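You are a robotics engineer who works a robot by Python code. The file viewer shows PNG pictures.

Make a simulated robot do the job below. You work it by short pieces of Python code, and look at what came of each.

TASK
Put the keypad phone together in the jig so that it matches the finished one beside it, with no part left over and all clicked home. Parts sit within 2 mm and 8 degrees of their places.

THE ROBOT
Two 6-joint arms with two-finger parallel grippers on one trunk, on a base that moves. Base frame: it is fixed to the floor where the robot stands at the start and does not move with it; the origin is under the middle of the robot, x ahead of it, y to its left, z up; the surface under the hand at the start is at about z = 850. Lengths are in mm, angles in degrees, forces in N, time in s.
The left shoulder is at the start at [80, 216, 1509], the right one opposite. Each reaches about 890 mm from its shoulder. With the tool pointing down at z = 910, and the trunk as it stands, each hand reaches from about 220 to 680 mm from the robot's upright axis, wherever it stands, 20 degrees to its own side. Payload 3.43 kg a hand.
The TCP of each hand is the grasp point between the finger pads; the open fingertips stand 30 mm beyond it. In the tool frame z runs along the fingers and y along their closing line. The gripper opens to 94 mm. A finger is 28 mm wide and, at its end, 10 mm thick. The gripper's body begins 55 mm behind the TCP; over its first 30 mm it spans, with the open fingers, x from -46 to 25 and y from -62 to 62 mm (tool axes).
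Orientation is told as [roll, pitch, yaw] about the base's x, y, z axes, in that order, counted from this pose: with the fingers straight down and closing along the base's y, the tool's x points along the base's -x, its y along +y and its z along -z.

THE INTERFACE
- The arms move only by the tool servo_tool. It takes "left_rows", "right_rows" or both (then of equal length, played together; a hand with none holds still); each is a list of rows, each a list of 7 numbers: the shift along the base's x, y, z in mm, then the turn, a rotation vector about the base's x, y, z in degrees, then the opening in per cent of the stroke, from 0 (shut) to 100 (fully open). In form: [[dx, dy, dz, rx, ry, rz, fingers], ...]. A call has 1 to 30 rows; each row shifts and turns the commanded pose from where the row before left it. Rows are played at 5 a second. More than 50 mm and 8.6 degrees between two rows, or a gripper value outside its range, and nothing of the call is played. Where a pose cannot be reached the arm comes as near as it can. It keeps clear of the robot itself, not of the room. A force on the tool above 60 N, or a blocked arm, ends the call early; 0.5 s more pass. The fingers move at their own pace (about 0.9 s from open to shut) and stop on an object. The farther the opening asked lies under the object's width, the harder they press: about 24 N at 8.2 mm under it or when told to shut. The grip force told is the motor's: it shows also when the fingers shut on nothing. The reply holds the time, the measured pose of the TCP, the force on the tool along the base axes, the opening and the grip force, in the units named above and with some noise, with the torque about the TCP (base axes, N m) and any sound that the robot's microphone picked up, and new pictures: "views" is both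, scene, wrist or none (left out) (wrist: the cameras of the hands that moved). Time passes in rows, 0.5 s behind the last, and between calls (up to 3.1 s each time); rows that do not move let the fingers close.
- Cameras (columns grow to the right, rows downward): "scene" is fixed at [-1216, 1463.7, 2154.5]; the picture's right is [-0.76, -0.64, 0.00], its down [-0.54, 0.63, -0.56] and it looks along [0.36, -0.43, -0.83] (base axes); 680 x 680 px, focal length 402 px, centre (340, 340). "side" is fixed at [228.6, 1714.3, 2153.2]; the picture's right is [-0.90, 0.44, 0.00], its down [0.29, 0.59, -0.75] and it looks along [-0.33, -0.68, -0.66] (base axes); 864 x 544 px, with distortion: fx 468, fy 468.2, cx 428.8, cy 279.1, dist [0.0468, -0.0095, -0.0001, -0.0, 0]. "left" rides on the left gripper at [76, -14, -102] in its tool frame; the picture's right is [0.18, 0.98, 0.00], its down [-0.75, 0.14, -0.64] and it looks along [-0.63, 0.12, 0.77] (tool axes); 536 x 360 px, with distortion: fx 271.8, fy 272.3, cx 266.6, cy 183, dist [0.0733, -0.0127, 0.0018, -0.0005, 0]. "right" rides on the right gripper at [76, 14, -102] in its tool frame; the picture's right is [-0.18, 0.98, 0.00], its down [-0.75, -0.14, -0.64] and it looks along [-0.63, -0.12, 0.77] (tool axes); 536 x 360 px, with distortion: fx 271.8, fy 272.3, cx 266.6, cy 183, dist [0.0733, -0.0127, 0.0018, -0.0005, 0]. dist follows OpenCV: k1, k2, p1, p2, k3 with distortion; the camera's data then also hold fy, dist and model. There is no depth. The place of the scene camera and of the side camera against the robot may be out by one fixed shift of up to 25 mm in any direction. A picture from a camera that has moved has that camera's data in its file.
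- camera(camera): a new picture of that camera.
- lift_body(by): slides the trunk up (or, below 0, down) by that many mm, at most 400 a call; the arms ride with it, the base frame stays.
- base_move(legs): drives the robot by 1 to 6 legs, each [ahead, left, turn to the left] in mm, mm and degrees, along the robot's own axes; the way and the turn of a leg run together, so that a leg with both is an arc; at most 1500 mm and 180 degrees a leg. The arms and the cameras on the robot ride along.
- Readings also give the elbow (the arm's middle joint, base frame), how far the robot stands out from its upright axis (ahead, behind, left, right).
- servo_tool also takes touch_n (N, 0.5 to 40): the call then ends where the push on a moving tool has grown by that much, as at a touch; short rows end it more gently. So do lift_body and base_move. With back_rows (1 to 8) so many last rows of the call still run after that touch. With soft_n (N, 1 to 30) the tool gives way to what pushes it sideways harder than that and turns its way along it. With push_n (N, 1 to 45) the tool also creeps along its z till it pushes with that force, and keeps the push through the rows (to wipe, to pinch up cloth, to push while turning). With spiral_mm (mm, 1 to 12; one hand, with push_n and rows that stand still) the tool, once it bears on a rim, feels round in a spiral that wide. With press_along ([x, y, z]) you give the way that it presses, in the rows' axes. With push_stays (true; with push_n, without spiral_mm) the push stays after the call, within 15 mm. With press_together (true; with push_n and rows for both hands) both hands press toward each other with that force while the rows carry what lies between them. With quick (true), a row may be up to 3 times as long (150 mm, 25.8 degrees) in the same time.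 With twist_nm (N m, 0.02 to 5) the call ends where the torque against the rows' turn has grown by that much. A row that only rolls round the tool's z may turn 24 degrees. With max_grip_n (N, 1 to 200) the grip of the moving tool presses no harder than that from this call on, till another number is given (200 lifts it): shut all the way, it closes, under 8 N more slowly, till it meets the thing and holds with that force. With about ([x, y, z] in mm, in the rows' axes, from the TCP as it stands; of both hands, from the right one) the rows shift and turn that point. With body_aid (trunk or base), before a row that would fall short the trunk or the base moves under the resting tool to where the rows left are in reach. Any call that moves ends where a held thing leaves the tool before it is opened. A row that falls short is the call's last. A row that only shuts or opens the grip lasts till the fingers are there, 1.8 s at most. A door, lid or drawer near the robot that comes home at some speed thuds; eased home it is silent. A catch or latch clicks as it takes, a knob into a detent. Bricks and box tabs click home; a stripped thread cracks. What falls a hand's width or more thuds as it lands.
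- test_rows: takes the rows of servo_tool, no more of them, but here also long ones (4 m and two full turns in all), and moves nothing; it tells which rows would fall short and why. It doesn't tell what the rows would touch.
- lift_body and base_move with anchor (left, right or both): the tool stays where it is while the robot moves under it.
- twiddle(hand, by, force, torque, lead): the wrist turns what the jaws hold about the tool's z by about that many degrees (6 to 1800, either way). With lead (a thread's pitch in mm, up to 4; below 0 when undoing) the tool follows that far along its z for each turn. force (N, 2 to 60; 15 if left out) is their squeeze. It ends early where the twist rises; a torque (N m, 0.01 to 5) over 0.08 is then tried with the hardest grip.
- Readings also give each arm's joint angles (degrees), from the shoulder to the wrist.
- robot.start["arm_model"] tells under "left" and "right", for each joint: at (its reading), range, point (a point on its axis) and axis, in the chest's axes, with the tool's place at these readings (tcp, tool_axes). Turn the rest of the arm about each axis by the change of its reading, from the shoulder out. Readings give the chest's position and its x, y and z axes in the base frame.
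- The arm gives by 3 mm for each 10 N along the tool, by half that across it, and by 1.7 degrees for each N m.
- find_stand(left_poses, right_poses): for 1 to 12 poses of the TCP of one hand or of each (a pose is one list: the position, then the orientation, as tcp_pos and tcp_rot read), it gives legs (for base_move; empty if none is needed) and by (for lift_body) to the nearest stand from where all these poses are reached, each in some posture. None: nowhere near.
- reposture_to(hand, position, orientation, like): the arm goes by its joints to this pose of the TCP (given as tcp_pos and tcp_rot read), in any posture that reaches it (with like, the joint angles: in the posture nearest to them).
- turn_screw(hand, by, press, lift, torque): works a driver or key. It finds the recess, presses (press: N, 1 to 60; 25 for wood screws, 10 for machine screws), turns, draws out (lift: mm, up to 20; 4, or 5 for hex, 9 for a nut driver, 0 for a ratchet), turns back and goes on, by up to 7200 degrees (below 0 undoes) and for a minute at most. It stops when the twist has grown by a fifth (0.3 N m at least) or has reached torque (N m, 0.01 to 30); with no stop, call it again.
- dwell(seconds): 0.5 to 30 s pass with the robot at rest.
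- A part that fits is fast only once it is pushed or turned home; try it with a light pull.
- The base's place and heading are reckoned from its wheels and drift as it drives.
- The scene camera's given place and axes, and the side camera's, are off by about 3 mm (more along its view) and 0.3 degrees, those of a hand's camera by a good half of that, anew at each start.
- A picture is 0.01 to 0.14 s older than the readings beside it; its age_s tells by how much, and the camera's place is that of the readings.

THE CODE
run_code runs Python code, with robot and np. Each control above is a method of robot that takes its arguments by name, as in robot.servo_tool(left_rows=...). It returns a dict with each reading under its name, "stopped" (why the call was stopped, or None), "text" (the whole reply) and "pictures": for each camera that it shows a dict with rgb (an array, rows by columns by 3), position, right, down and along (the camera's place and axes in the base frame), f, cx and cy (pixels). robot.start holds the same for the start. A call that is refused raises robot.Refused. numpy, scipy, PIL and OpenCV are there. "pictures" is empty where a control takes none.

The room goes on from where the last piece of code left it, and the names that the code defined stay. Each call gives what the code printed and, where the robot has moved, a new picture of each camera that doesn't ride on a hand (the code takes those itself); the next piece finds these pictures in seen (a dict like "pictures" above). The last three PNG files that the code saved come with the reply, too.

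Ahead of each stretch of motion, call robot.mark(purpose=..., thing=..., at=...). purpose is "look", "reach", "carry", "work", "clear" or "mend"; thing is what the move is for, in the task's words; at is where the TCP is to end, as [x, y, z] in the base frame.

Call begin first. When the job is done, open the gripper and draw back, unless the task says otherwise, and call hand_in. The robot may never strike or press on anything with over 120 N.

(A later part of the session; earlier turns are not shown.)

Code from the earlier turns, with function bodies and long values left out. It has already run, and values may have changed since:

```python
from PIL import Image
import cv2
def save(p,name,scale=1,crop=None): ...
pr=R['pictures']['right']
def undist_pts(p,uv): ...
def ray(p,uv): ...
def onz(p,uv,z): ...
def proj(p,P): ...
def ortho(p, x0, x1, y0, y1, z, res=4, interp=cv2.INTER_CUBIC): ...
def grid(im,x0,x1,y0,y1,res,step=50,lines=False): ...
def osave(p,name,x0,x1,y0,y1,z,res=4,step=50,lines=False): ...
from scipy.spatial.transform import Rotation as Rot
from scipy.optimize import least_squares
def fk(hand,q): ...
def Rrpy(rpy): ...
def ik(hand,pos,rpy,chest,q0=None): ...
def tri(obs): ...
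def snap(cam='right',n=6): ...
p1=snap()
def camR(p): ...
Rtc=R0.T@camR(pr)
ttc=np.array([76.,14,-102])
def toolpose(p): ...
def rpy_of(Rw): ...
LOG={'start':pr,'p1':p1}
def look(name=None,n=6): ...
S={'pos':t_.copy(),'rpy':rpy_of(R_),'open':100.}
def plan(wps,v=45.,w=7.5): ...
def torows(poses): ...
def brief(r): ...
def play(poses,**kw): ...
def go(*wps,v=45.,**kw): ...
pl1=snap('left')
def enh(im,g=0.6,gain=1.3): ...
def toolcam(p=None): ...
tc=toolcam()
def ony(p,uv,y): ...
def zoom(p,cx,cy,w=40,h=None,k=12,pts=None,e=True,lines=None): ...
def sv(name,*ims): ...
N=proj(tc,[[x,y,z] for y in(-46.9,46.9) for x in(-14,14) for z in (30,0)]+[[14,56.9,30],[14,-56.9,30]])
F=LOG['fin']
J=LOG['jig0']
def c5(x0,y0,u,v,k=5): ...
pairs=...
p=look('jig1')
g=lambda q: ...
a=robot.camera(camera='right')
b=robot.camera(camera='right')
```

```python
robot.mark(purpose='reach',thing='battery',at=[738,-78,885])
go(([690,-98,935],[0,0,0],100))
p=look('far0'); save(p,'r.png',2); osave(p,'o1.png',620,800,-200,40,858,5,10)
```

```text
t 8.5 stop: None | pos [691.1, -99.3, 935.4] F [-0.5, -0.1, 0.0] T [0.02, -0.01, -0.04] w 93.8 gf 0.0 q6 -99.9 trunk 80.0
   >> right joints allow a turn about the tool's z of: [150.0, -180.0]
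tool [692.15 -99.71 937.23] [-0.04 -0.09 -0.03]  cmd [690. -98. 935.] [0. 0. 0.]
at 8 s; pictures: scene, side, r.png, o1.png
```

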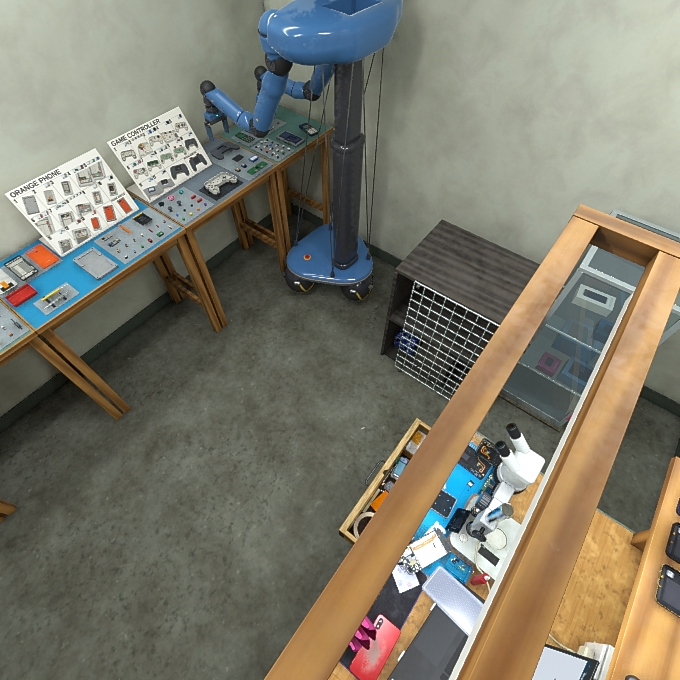

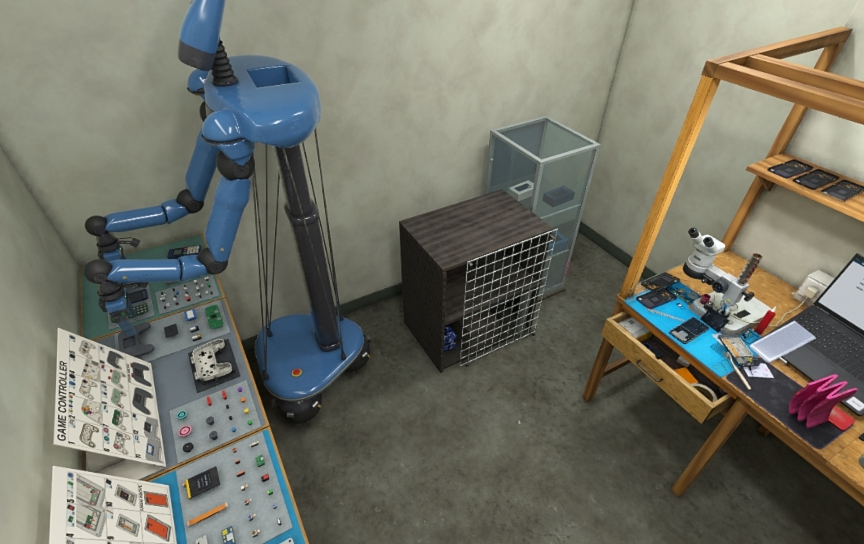

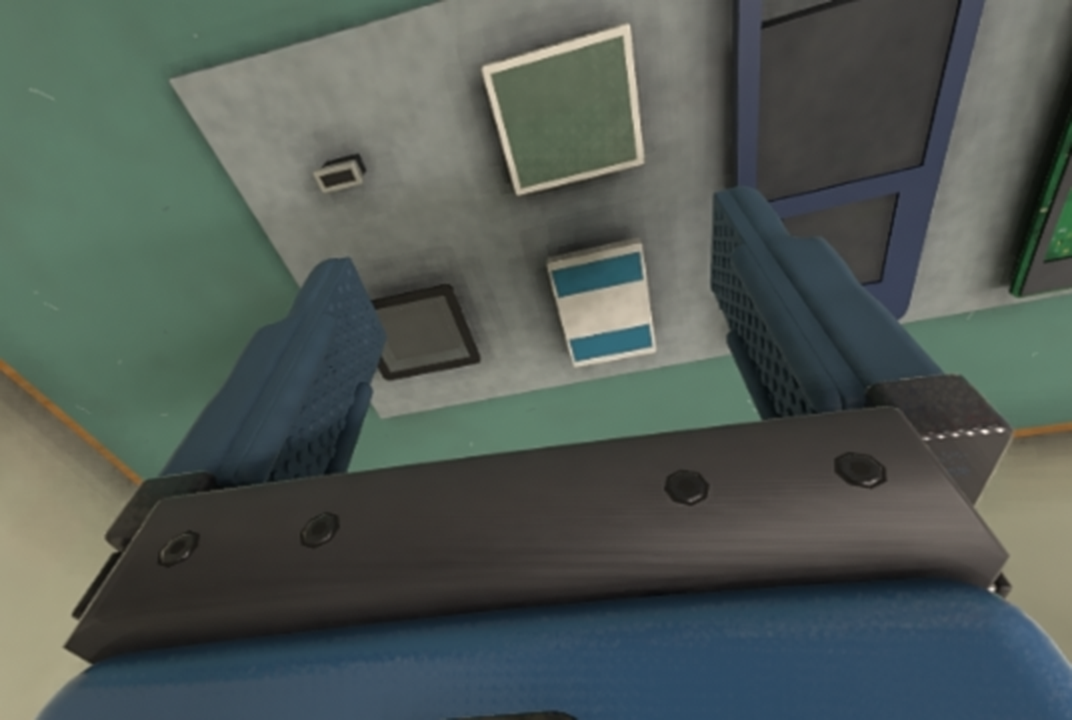

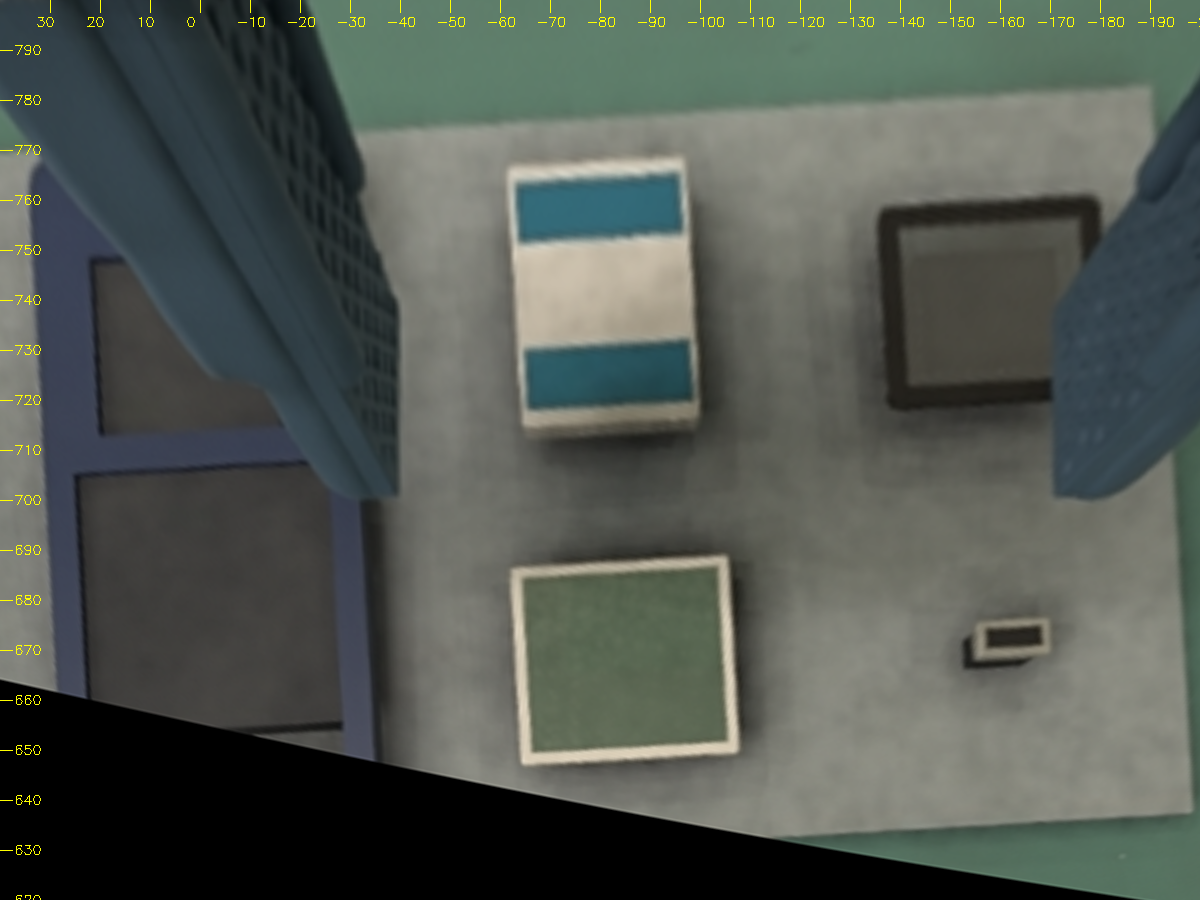

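```python
r=robot.dwell(seconds=1.0); brief(r); print(r['chest position'],r['chest axes'])
p=look('far1')
A=LOG['far0']
o0=ortho(A,640,780,-170,-50,860,5); o1=ortho(p,640,780,-170,-50,860,5)
gg=lambda a:cv2.cvtColor(a,cv2.COLOR_RGB2GRAY).astype(np.float32)
print(np.array(cv2.phaseCorrelate(gg(o0),gg(o1))[0])/5)
```

```text
t 9.5 stop: None | pos [690.9, -99.1, 935.2] F [0.2, 0.5, 0.8] T [0.01, -0.01, 0.0] w 93.8 gf 0.1 q6 -99.9 trunk 80.0
[107.1, -0.5, 1426.4] [[1.0, -0.0009, -0.0003], [0.0009, 1.0, -0.0001], [0.0003, 0.0001, 1.0]]
tool [692.08 -99.6  937.02] [-0.04 -0.16 -0.02]  cmd [690. -98. 935.] [0. 0. 0.]
[-0.11374342  0.02967751]
at 9 s; pictures: scene, side
```

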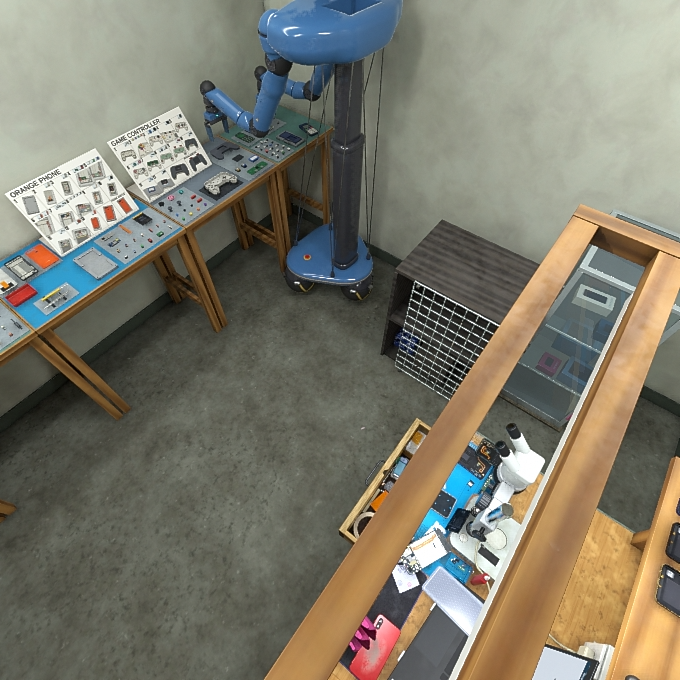

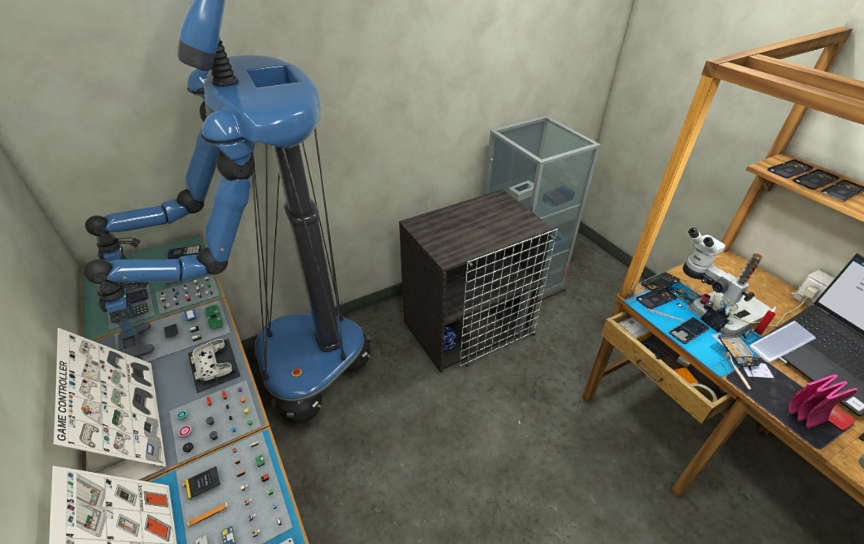

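```python
from scipy import ndimage as ndi
CAL={'r':np.zeros(3),'t':np.zeros(3)}   # camera correction in the tool frame
def cal(p,c=None,dw=None):
    c=c or CAL; t,Rw=toolpose(p); q=dict(p)
    Rc=Rw@Rot.from_rotvec(np.radians(c['r'])).as_matrix()@Rtc
    q['position']=t+Rw@(ttc+c['t'])+(0 if dw is None else dw); q['right'],q['down'],q['along']=Rc.T; return q
def rect(cx,cy,z,yaw,lx,ly):
    c,s_=np.cos(np.radians(yaw)),np.sin(np.radians(yaw))
    return np.array([[cx+c*a*lx/2-s_*b*ly/2,cy+s_*a*lx/2+c*b*ly/2,z] for a,b in[(-1,-1),(1,-1),(1,1),(-1,1)]])
# edges of rect: 0 right(-y), 1 far(+x), 2 left(+y), 3 near(-x)
def lin(rgb): return (rgb.astype(np.float32)/255.)
def edgepts(p,A,B,pol=0,sr=2.5,t0=.12,t1=.88,ch=None,n=None,minmag=0.008):
    """subpixel edge points near segment A-B; pol>0: brighter on the left of A->B seen from above (inside of a rect)"""
    im=lin(p['rgb']); g_=im.mean(2) if ch is None else im@np.asarray(ch,np.float32)
    uv=proj(p,[A,B]); L_=np.linalg.norm(uv[1]-uv[0]); n=n or max(3,int(L_*(t1-t0)/1.5))
    ts=np.linspace(t0,t1,n); P=A+ts[:,None]*(B-A); c=proj(p,P); d=proj(p,P+(B-A)*1e-3)-c; d/=np.linalg.norm(d,axis=1,keepdims=True)
    nn=np.stack([-d[:,1],d[:,0]],1); w=np.cross([0,0,1],B-A); w=w/ (np.linalg.norm(w)+1e-9)
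    sg=np.sign(((proj(p,P+w*.1)-c)*nn).sum(1)); sg[sg==0]=1; nn*=sg[:,None]
    ss=np.arange(-sr-1,sr+1.01,.1); out=[]
    gs=ndi.spline_filter(g_,3)
    for ci,di,ni in zip(c,d,nn):
        if not(2<ci[0]<533 and 2<ci[1]<357): continue
        pr_=np.mean([ndi.map_coordinates(gs,[ci[1]+ss*ni[1]+k*di[1],ci[0]+ss*ni[0]+k*di[0]],order=3,prefilter=False,mode='nearest') for k in(-1,-.5,0,.5,1)],0)
        gr=ndi.gaussian_filter1d(pr_,4,order=1,mode='nearest')*10
        v=(gr*pol if pol else np.abs(gr))[10:-10]; j=np.argmax(v)
        if 0<j<len(v)-1 and v[j]>minmag:
            o=.5*(v[j-1]-v[j+1])/(v[j-1]-2*v[j]+v[j+1]-1e-12); out.append(ci+ni*(ss[10+j]+o*.1))
    return np.array(out).reshape(-1,2)
def lineres(p,A,B,uv):
    if len(uv)==0: return np.zeros(0)
    d=ray(p,uv); o=np.asarray(p['position']); n=np.cross(A-o,B-o); n/=np.linalg.norm(n)
    return d@n*p['f']
def collect(views,par,sr=2.5):
    """views: list of (pic, {edge:(pol,t0,t1) or pol}, ch)"""
    C=rect(*par); obs=[]
    for v in views:
        p=v[0]; q=cal(p); ch=v[2] if len(v)>2 else None
        for e,o in v[1].items():
            o=o if isinstance(o,tuple) else (o,.12,.88)
            obs.append((p,e,edgepts(q,C[e],C[(e+1)%4],o[0],sr,o[1],o[2],ch)))
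    return obs
def fitrect(views,par,fix=(),srs=(4,2,1.5),quiet=False):
    par=np.array(par,float); fr=[i for i in range(6) if i not in fix]
    for sr in srs:
        obs=collect(views,par,sr); qs={id(o[0]):cal(o[0]) for o in obs}
        def f(x):
            a=par.copy(); a[fr]=x; C=rect(*a)
            return np.concatenate([lineres(qs[id(p)],C[e],C[(e+1)%4],uv) for p,e,uv in obs]+[1e-3*(x-par[fr])])
        r=least_squares(f,par[fr],loss='soft_l1',f_scale=.3); par[fr]=r.x
    C=rect(*par)
    if not quiet: print(np.round(par,2),' res',[(e,len(uv),round(float(np.median(lineres(qs[id(p)],C[e],C[(e+1)%4],uv))),2) if len(uv) else None) for p,e,uv in obs])
    return par,obs
def showrect(p,pars,k=8,m=10,obs=None):
    q=cal(p); Ls=[]
    for par in pars:
        C=rect(*par); Ls.append(proj(q,np.concatenate([np.linspace(C[i],C[(i+1)%4],8) for i in range(4)])))
    a=np.concatenate(Ls); lo=a.min(0)-m; hi=a.max(0)+m
    pts=None if obs is None else np.concatenate([uv for pp,e,uv in obs if pp is p])
    return zoom(p,*(lo+hi)/2,int(hi[0]-lo[0]),int(hi[1]-lo[1]),k,pts=pts,lines=Ls)
F1=LOG['far1']
c2=lambda u,v:c5(0,0,u,v,2)
for k,(a,b) in {'bat farL':((654,351),(966,178)),'bat farR':((576,365),(872,197)),'bat nearL':((641,246),(999,43)),'lens nearL':((450,285),(784,101)),'mat':((381,417),(643,271))}.items():
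    X,e=tri([(F1,c2(*a)),(p1,c2(*b))]); print(k,np.round(X,1),e)
al={0:1,1:1,2:1,3:1}
bat,ob=fitrect([(F1,al),(p1,al)],[738,-80,862,2.5,49,34])
sv('a.png',showrect(F1,[bat],7),showrect(p1,[bat],7))
dis,od=fitrect([(F1,al),(pr,al)],[667,-85,861,2.5,38,42])
well,ow=fitrect([(J,{0:-1,1:-1,2:-1,3:-1}),(F,{1:-1,2:-1})],[479.5,-85.3,865,2.6,50,34])
sv('b.png',showrect(J,[well],6),showrect(F,[well],6))
```

```text
bat farL [755.7 -63.7 870.5] [0.08, 0.08]
bat farR [759.4 -95.3 866.7] [0.72, 0.72]
bat nearL [708.8 -66.3 868.7] [1.07, 1.07]
lens nearL [ 713.2 -135.5  866.3] [0.84, 0.84]
mat [ 783.2 -190.8  855.8] [0.63, 0.63]
[734.82 -81.08 867.56   3.24  49.15  33.8 ]  res [(0, 26, 0.04), (1, 21, 0.24), (2, 27, 0.11), (3, 24, 0.0), (0, 32, -0.04), (1, 15, -1.46), (2, 35, -0.17), (3, 0, None)]
[666.48 -85.   863.32   3.26  38.33  42.38]  res [(0, 33, 0.01), (1, 33, 0.07), (2, 35, 0.01), (3, 39, -0.01), (0, 16, -0.12), (1, 15, -1.19), (2, 18, -0.02), (3, 3, 1.16)]
[479.25 -85.41 865.33   3.53  51.08  34.62]  res [(0, 35, 0.0), (1, 24, -0.96), (2, 36, 0.0), (3, 28, -0.02), (1, 31, 0.58), (2, 46, -0.03)]
at 9 s; pictures: a.png, b.png
```

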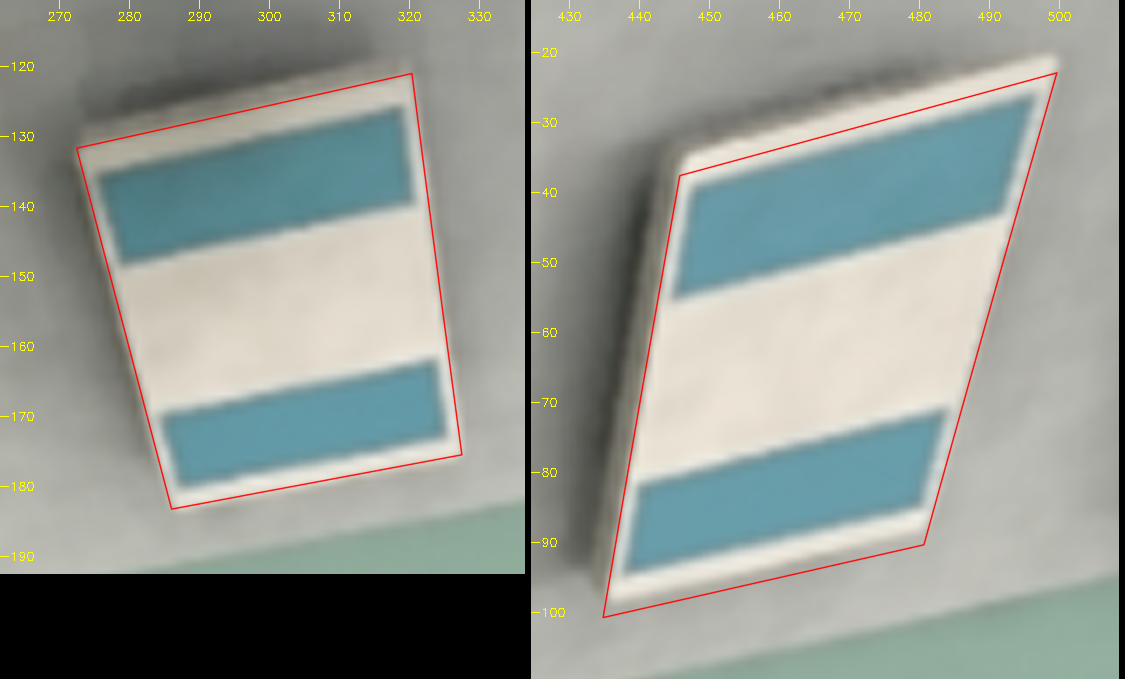

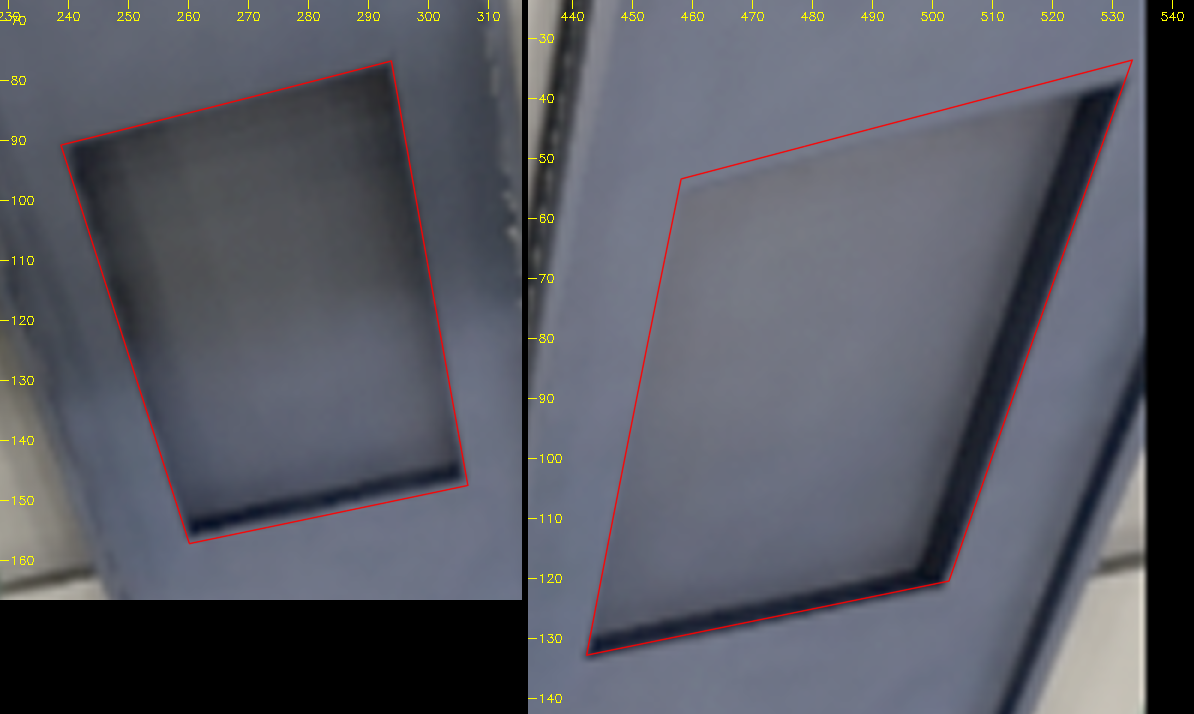

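```python
LOG['p1']['tcp']=toolpose(p1)[0]; pr['tcp']=toolpose(pr)[0]
READ={'start':[606.4,-232.7,1072.5],'p1':[713.2,-233.9,992.7],'fin':[466.5,-214.3,929.1],'jig0':[470.8,-89.0,930.0],'far1':[691.0,-99.2,935.3]}
def shifted(k):
    q=dict(LOG[k]); q['position']=LOG[k]['position']+np.array(READ[k])-LOG[k]['tcp']; return q
for mode in ['cam','read']:
    V={k:(LOG[k] if mode=='cam' else shifted(k)) for k in READ}
    print(mode)
    blue=[1,0,-1]; dk={0:-1,1:-1,2:-1,3:-1}
    fitrect([(V['far1'],dk,[1,0,0]),(V['p1'],dk,[1,0,0])],[718.5,-82,867.5,3.2,11.5,31],srs=(3,2.5,2.5))
    fitrect([(V['far1'],dk,[1,0,0]),(V['p1'],dk,[1,0,0])],[751,-80,867.5,3.2,11.5,31],srs=(3,2.5,2.5))
    fitrect([(V['far1'],dk),(V['start'],dk)],[666.5,-85,863.3,3.2,34,38],srs=(2,1.5,1.5))
    fitrect([(V['jig0'],dk),(V['fin'],{1:-1,2:-1})],[479.5,-85.3,865,3.3,50,34],srs=(3,2.5,2.5))
```

```text
cam
[714.02 -82.14 876.24   3.41  11.1   29.7 ]  res [(0, 7, 0.0), (1, 21, -0.0), (2, 7, 0.05), (3, 22, -0.08), (0, 0, None), (1, 23, 0.02), (2, 8, -0.25), (3, 26, 0.05)]
[744.38 -80.35 875.93   3.43  11.06  29.71]  res [(0, 5, -0.03), (1, 19, -0.07), (2, 5, -0.05), (3, 20, -0.03), (0, 0, None), (1, 21, 0.06), (2, 5, 0.34), (3, 23, 0.03)]
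[666.59 -85.   863.44   3.32  34.14  38.13]  res [(0, 30, 0.05), (1, 30, 0.0), (2, 31, 0.01), (3, 35, -0.06), (0, 15, -0.25), (1, 0, None), (2, 16, -0.05), (3, 17, 1.09)]
[479.25 -85.41 865.33   3.53  51.08  34.62]  res [(0, 35, 0.0), (1, 24, -0.96), (2, 36, 0.0), (3, 28, -0.02), (1, 31, 0.58), (2, 46, -0.03)]
read
[718.58 -81.6  865.09   3.22  11.7   31.44]  res [(0, 7, -0.07), (1, 21, 0.08), (2, 7, 0.11), (3, 22, -0.11), (0, 8, 0.1), (1, 24, -0.09), (2, 9, -0.16), (3, 25, 0.11)]
[750.2  -79.82 865.3    3.39  11.58  31.28]  res [(0, 5, -0.18), (1, 19, 0.09), (2, 5, 0.16), (3, 20, -0.14), (0, 6, 0.18), (1, 22, -0.11), (2, 7, -0.23), (3, 23, 0.15)]
[665.04 -84.59 865.5    3.35  32.27  37.35]  res [(0, 28, -0.01), (1, 30, -0.07), (2, 30, 0.01), (3, 0, None), (0, 14, 0.07), (1, 18, 0.54), (2, 15, -0.04), (3, 20, 0.01)]
[480.09 -85.45 864.12   3.52  50.74  34.81]  res [(0, 35, 0.0), (1, 24, -0.27), (2, 36, 0.0), (3, 28, -0.02), (1, 31, 0.24), (2, 46, -0.03)]
at 9 s; pictures: none, as the robot has not moved
```

```python
tcF=toolcam(LOG['fin'])
obsf=[]
for y in(-46.9,46.9):
    A_=np.array([-14,y*1.02,30.]);B_=np.array([14,y*1.02,30.])
    uv=edgepts(tcF,A_,B_,0,3,.15,.85); obsf.append((y,uv))
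    print(y,np.round(ony(tcF,uv,y)[[0,len(uv)//2,-1]],2), np.round(onz(tcF,uv,30)[[0,len(uv)//2,-1]],2))
cs=np.array([[175,128],[193,168],[356.5,96],[355,144.5]])
print(np.round(onz(tcF,cs,30),2)); print(np.round(onz(tcF,cs,28),2))
sv('a.png',zoom(LOG['fin'],175,150,50,60,11,obsf[0][1]),zoom(LOG['fin'],367,120,50,70,11,obsf[1][1]))
Js,Fs=shifted('jig0'),shifted('fin')
osave(dict(Js,rgb=enh(Js['rgb'])),'o1.png',410,570,-135,-35,866,7,10)
osave(dict(Fs,rgb=enh(Fs['rgb'])),'o2.png',410,570,-135,-35,866,7,10)
```

```text
-46.9 [[ -8.6  -46.9   28.2 ]
 [  1.08 -46.9   28.16]
 [ 10.66 -46.9   28.39]] [[-9.770e+00 -4.774e+01  3.000e+01]
 [ 2.000e-02 -4.776e+01  3.000e+01]
 [ 9.850e+00 -4.765e+01  3.000e+01]]
46.9 [[-8.43 46.9  28.05]
 [ 2.13 46.9  27.17]
 [10.97 46.9  27.84]] [[-9.7  47.39 30.  ]
 [ 0.52 47.62 30.  ]
 [ 9.89 47.45 30.  ]]
[[ 14.55 -47.59  30.  ]
 [-12.54 -47.75  30.  ]
 [ 14.48  47.62  30.  ]
 [-13.81  47.6   30.  ]]
[[ 15.48 -46.65  28.  ]
 [-11.2  -46.81  28.  ]
 [ 15.41  47.11  28.  ]
 [-12.45  47.09  28.  ]]
at 9 s; pictures: a.png, o1.png, o2.png
```

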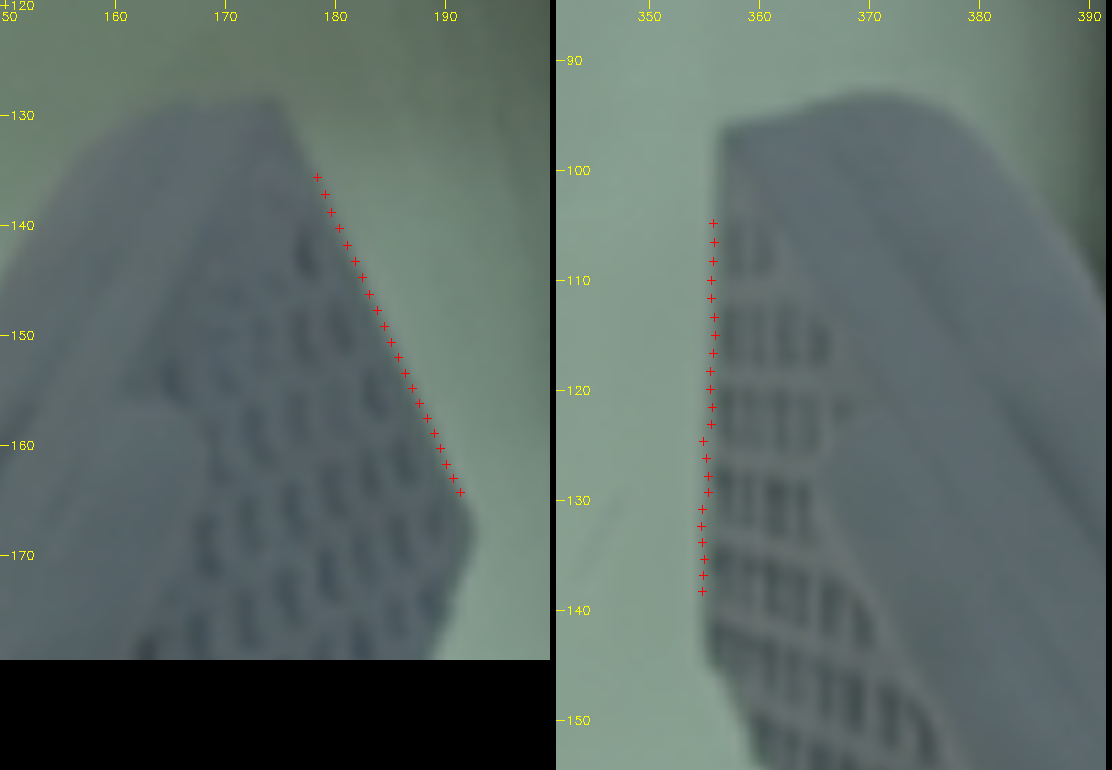

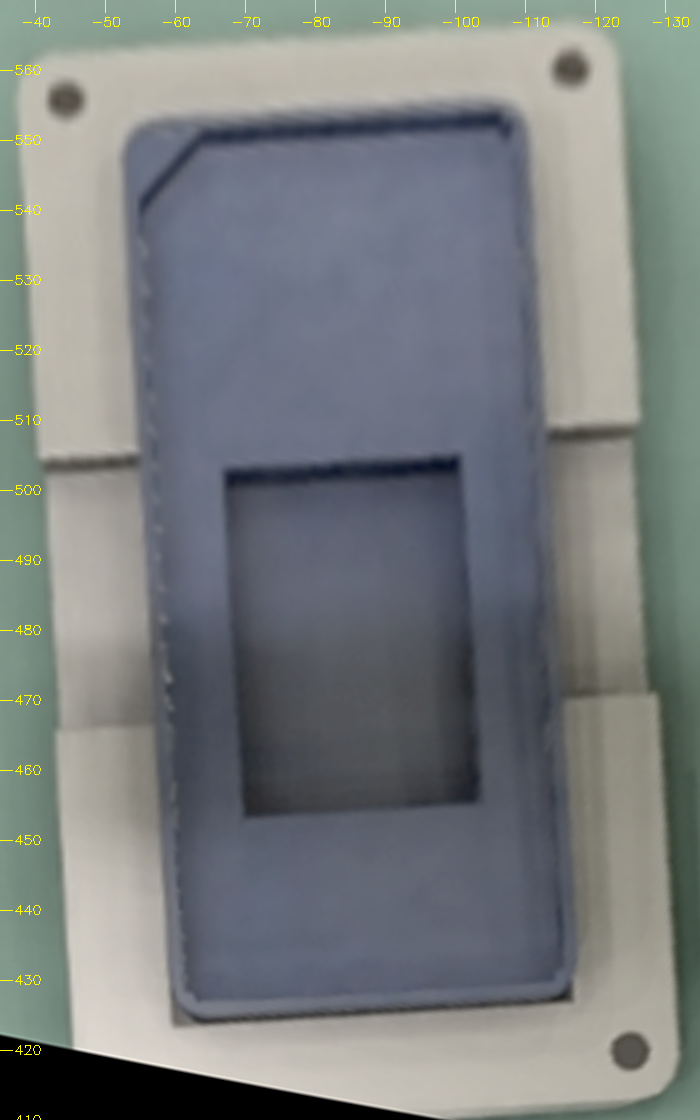

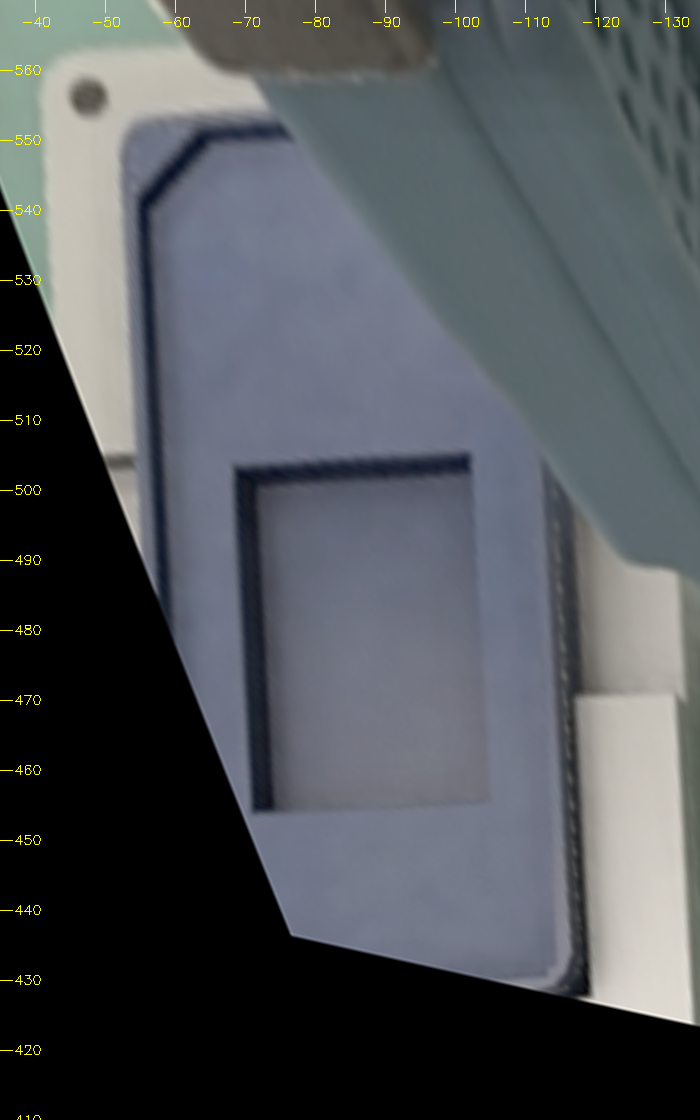

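```python
def play(poses,**kw):
    rows=torows(poses); r=None
    for i in range(0,len(rows),30):
        r=robot.servo_tool(right_rows=rows[i:i+30],views='none',**kw); brief(r)
        if r['stopped']: break
    S['pos']=np.array(poses[-1][0],float); S['rpy']=np.array(poses[-1][1],float); S['open']=poses[-1][2]
    S['r']=r
    if r['stopped'] or 'push_n' in kw or 'soft_n' in kw:
        S['pos']=np.array(r['right_tcp_pos'],float); print('   cmd resynced')
    return r
def look(name=None,n=8):
    p=snap('right',n); t,Rw=toolpose(p); p['tcp_cam']=t; p['R']=Rw; p['open']=S['r']['right_gripper_width']
    p['read']=np.array(S['r']['right_tcp_pos'],float); p['readrot']=np.array(S['r']['right_tcp_rot'],float); p['cmd']=S['pos'].copy(); p['q']=S['r']['right_joint angles']
    p['position']=p['position']+p['read']-t; p['tcp']=p['read']
    if name: LOG[name]=p
    print('cam-read',np.round(t-p['read'],2),'read-cmd',np.round(p['read']-S['pos'],2),'rpy cam',np.round(rpy_of(Rw),2),'read',p['readrot'])
    return p
robot.mark(purpose='reach',thing='battery',at=[734.4,-80.7,892])
go(([734,-80,906],[0,0,93.3],66))
p=look('bat0'); save(p,'r.png',2); osave(p,'o1.png',660,800,-130,50,865,6,10)
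```

```text
t 13.3 stop: None | pos [734.4, -79.7, 904.7] F [0.4, 0.8, 0.1] T [-0.01, 0.0, -0.03] w 61.6 gf 0.0 q6 -87.6 trunk 80.0
   >> right joints allow a turn about the tool's z of: [250.0, -90.0]
cam-read [-0.2  -1.39  0.94] read-cmd [ 0.4  0.3 -1.3] rpy cam [ 0.1  0.1 93.4] read [ 0.1  0.2 93.3]
at 13 s; pictures: scene, side, r.png, o1.png
```

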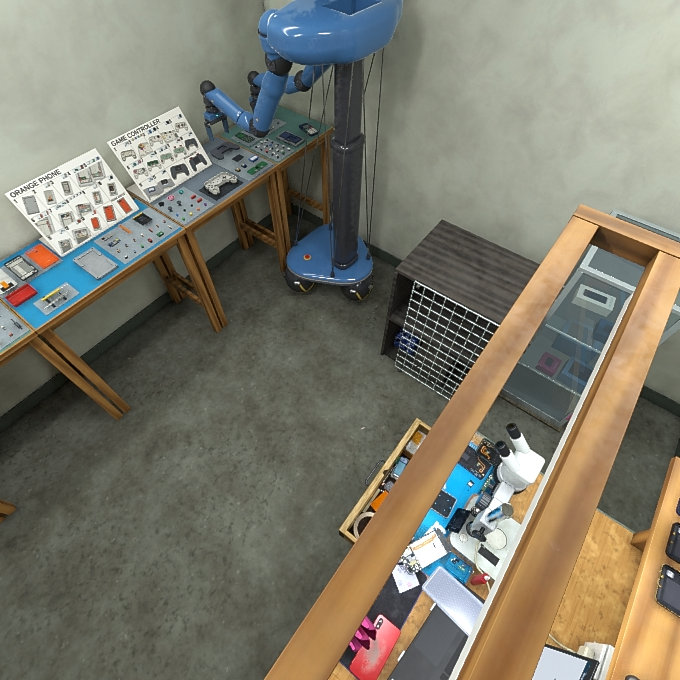

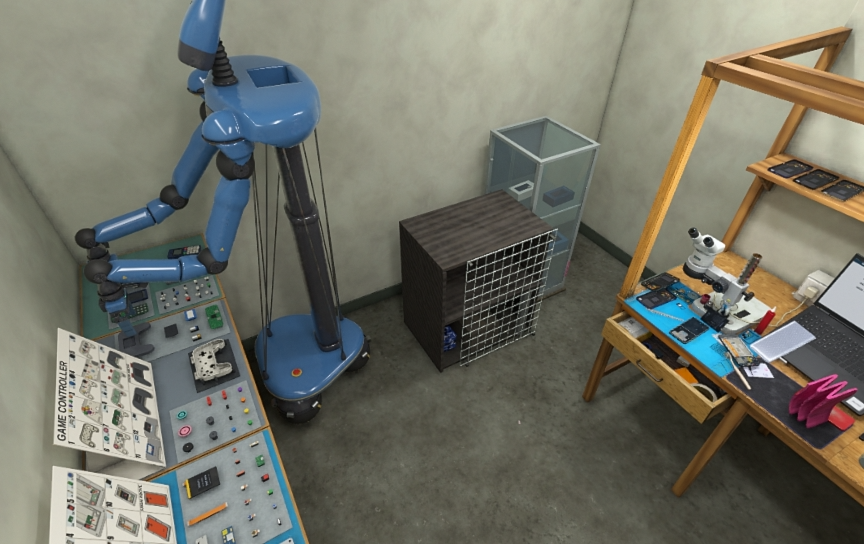

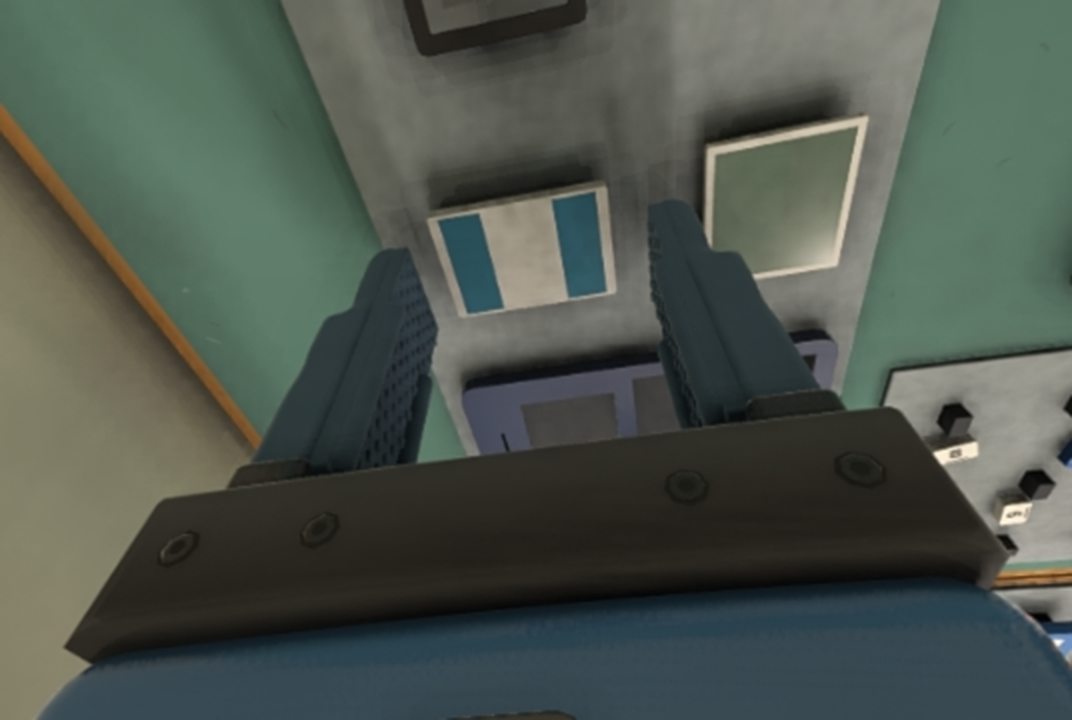

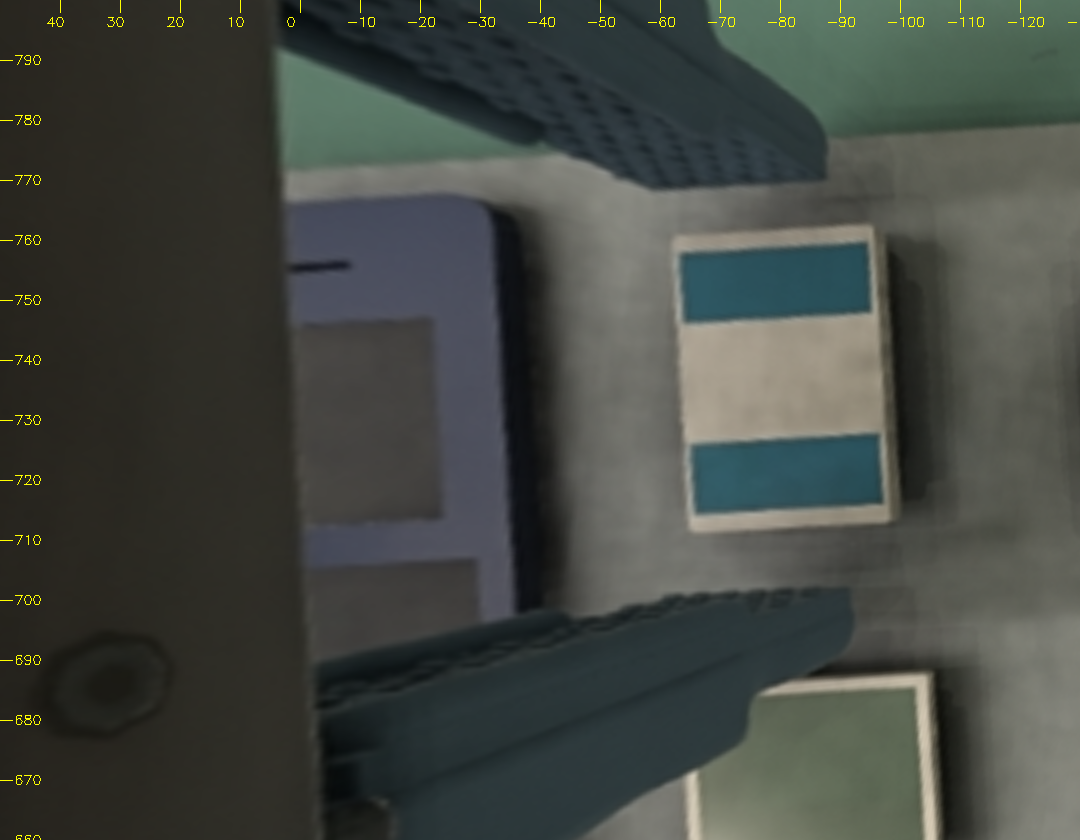

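```python
for k in READ:
    q=shifted(k); q['tcp_cam']=LOG[k]['tcp']; q['read']=np.array(READ[k],float); q['tcp']=q['read']; q['R']=toolpose(q)[1]; q['open']=93.8; LOG[k+'r']=q
B0=LOG['bat0']; F1=LOG['far1r']; P1=LOG['p1r']; J=LOG['jig0r']; F=LOG['finr']; ST=LOG['startr']
tcB=toolcam(B0)
for y in(-30.8,30.8):
    A_=np.array([-14,y*1.02,30.]);B_=np.array([14,y*1.02,30.])
    uv=edgepts(tcB,A_,B_,0,3,.15,.85); print(y,np.round(np.median(onz(tcB,uv,30),0),2),np.round(onz(tcB,uv,30)[:,1].std(),2))
for y,uv in obsf: print(y,np.round(np.median(onz(tcF,uv,30),0),2))
R_=[1,0,0]
def single(p,par,ed,ch=None,fix=(2,),srs=(3,2,1.5),quiet=False): return fitrect([(p,ed,ch)],par,fix,srs,quiet)
OB={'s1':[],'s2':[],'dis':[],'well':[]}
OB['s1']+=single(F1,[718.58,-81.6,865.1,3.22,11.7,31.44],dk,R_)[1]; OB['s2']+=single(F1,[750.2,-79.8,865.1,3.22,11.7,31.44],dk,R_)[1]
OB['s1']+=single(P1,[718.58,-81.6,865.1,3.22,11.7,31.44],dk,R_)[1]; OB['s2']+=single(P1,[750.2,-79.8,865.1,3.22,11.7,31.44],dk,R_)[1]
OB['s1']+=single(B0,[720.8,-81.,865.1,3.22,11.7,31.44],dk,R_)[1]; OB['s2']+=single(B0,[752.7,-79.2,865.1,3.22,11.7,31.44],dk,R_)[1]
OB['dis']+=single(F1,[666.6,-85.,863,3.3,34.1,38.1],dk,srs=(2,1.5))[1]
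OB['dis']+=single(B0,[668,-85.,863,3.3,34.1,38.1],{0:-1,1:(-1,.1,.55),2:(-1,.5,.9),3:-1},srs=(3,2,1.5))[1]
OB['well']+=single(J,[480.09,-85.45,864.12,3.52,50.74,34.81],dk)[1]; OB['well']+=single(F,[480.09,-85.45,864.12,3.52,50.74,34.81],{1:-1,2:-1},fix=(2,4,5))[1]
PAR={'s1':[718.58,-81.6,865.1,3.22,11.7,31.44],'s2':[750.2,-79.8,865.1,3.22,11.7,31.44],'dis':[666.6,-85.,863,3.3,34.1,38.1],'well':[480.09,-85.45,864.12,3.52,50.74,34.81]}
def bundle(OB,PAR,sw=0.3,tz=0.,usecam=False,extra=None):
    keys=list(OB); ps=[]
    for k in keys:
        for o in OB[k]:
            if not any(o[0] is a for a in ps): ps.append(o[0])
    x0=np.r_[np.zeros(5),np.concatenate([PAR[k] for k in keys]),np.zeros(3*len(ps))]
    n=5+6*len(keys)
    def f(x):
        c={'r':x[:3],'t':np.r_[x[3:5],tz]}; dw=x[n:].reshape(-1,3)
        qs={id(p):cal(p,c,dw[i]+((p['tcp_cam']-p['read']) if usecam else 0)) for i,p in enumerate(ps)}; res=[x[:3]/.17,x[3:5]/1.7,x[n:]/sw]
        for i,k in enumerate(keys):
            C=rect(*x[5+6*i:11+6*i])
            for p,e,uv in OB[k]:
                if len(uv): res.append(lineres(qs[id(p)],C[e],C[(e+1)%4],uv)/.12/np.sqrt(len(uv))*1.4)
        if extra: res.append(extra(dict(zip(keys,x[5:n].reshape(-1,6)))))
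        return np.concatenate(res)
    r=least_squares(f,x0); x=r.x
    print('cost',round(r.cost,1),'rot',np.round(x[:3],2),'t',np.round(x[3:5],2))
    for i,k in enumerate(keys): print('  ',k,np.round(x[5+6*i:11+6*i],2))
    print('   dw',np.round(x[n:].reshape(-1,3),2).tolist())
    return x
ex=lambda d:np.array([d['s1'][2]-d['s2'][2]])/.05
x=bundle(OB,PAR,extra=ex); x=bundle(OB,PAR,usecam=True,extra=ex)
```

```text
-30.8 [ -0.07 -31.68  30.  ] 0.05
30.8 [ 0.05 31.19 30.  ] 0.08
-46.9 [ 2.000e-02 -4.774e+01  3.000e+01]
46.9 [ 0.05 47.48 30.  ]
[718.66 -81.52 865.1    3.27  11.69  31.46]  res [(0, 7, 0.0), (1, 21, -0.01), (2, 7, -0.01), (3, 22, -0.01)]
[750.47 -79.67 865.1    3.41  11.58  31.35]  res [(0, 5, -0.02), (1, 19, -0.02), (2, 5, -0.02), (3, 20, -0.0)]
[718.47 -81.76 865.1    3.18  11.71  31.35]  res [(0, 8, 0.0), (1, 24, 0.0), (2, 9, -0.0), (3, 25, -0.0)]
[750.17 -79.96 865.1    3.43  11.62  31.22]  res [(0, 6, -0.0), (1, 22, -0.0), (2, 7, -0.01), (3, 23, 0.01)]
[720.98 -81.2  865.1    3.27  11.8   31.46]  res [(0, 11, -0.02), (1, 25, -0.0), (2, 9, -0.03), (3, 25, -0.01)]
[752.82 -79.35 865.1    3.33  11.78  31.48]  res [(0, 10, 0.01), (1, 24, -0.01), (2, 9, 0.0), (3, 24, 0.01)]
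[666.57 -84.53 863.     3.32  34.1   37.89]  res [(0, 29, 0.01), (1, 0, None), (2, 31, 0.0), (3, 0, None)]
[667.05 -83.96 863.     3.32  33.93  37.87]  res [(0, 37, -0.01), (1, 19, -0.0), (2, 16, -0.04), (3, 35, -0.0)]
[479.97 -85.46 864.12   3.58  50.49  34.82]  res [(0, 34, 0.01), (1, 24, 0.01), (2, 35, -0.02), (3, 28, -0.01)]
[480.35 -85.45 864.12   3.27  50.74  34.81]  res [(1, 31, -0.0), (2, 46, -0.0)]
cost 14.1 rot [-0.09 -0.07 -0.07] t [-1.05  0.88]
   s1 [719.68 -80.3  865.54   3.32  11.73  31.39]
   s2 [751.42 -78.44 865.54   3.4   11.68  31.34]
   dis [666.2  -83.45 864.21   3.36  33.69  37.62]
   well [481.36 -84.19 864.37   3.58  50.52  34.8 ]
   dw [[-0.03, -0.08, -0.05], [0.06, 0.07, 0.15], [-0.03, 0.0, -0.11], [0.16, -0.01, 0.11], [-0.16, 0.01, -0.11]]
cost 24.8 rot [-0.03 -0.12  0.04] t [-1.79  0.47]
   s1 [720.16 -81.61 868.49   3.22  11.61  31.06]
   s2 [751.58 -79.82 868.51   3.3   11.56  31.02]
   dis [667.29 -84.62 867.13   3.28  33.3   37.23]
   well [481.78 -84.97 865.33   3.48  50.47  34.73]
   dw [[-0.51, -0.15, -0.58], [0.55, 0.13, 0.32], [-0.04, 0.02, 0.26], [0.54, -0.03, 0.35], [-0.54, 0.03, -0.35]]
at 13 s; pictures: none, as the robot has not moved
```

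```python
CAL['t']=np.array([-.8,.2,.6])
a=single(B0,[720.8,-80.,864.8,3.22,11.7,31.44],dk,R_)[0]; b=single(B0,[752.7,-78.2,864.8,3.22,11.7,31.44],dk,R_)[0]
batc=(a[:3]+b[:3])/2; print(batc)
def off(): return S['pos']-np.array(S['r']['right_tcp_pos'])
def pct(mm): return mm/93.8*100
tgt=batc+[0,0,27.0]+off()
robot.mark(purpose='reach',thing='battery',at=list(map(float,np.round(tgt,1))))
ps=plan([(tgt,[0,0,93.3],pct(58))],v=12)
play(ps)
p=look('bat1')
a=single(p,[720.8,-80.,864.8,3.22,11.7,31.44],dk,R_)[0]; b=single(p,[752.7,-78.2,864.8,3.22,11.7,31.44],{0:-1,2:-1,3:-1,1:-1},R_)[0]
print((a+b)[:3]/2-p['read'])
save(p,'r.png',3,(150,50,400,250))
```

```text
[720.74 -80.58 864.8    3.27  11.77  31.4 ]  res [(0, 11, -0.02), (1, 25, -0.0), (2, 9, -0.03), (3, 25, -0.01)]
[752.52 -78.73 864.8    3.33  11.76  31.41]  res [(0, 10, 0.01), (1, 24, -0.01), (2, 9, 0.0), (3, 24, 0.01)]
[736.62879579 -79.65105918 864.8       ]
t 14.2 stop: None | pos [737.6, -81.1, 891.8] F [0.6, 0.2, 0.1] T [-0.02, 0.0, -0.02] w 58.3 gf 0.0 q6 -84.1 trunk 80.0
   >> right joints allow a turn about the tool's z of: [250.0, -90.0]
cam-read [-1.53  1.07  0.69] read-cmd [ 1.37 -1.15 -1.3 ] rpy cam [-0.26 -0.24 93.51] read [-0.1 -0.1 93.4]
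[720.94 -80.08 864.8    3.48  11.74  31.39]  res [(0, 0, None), (1, 25, 0.0), (2, 2, -0.0), (3, 25, -0.01)]
[752.58 -77.77 864.8    3.35  11.73  31.63]  res [(0, 0, None), (2, 2, -0.01), (3, 25, 0.0), (1, 25, -0.01)]
[ -0.84061671   2.17550669 -27.        ]
at 14 s; pictures: scene, side, r.png
```

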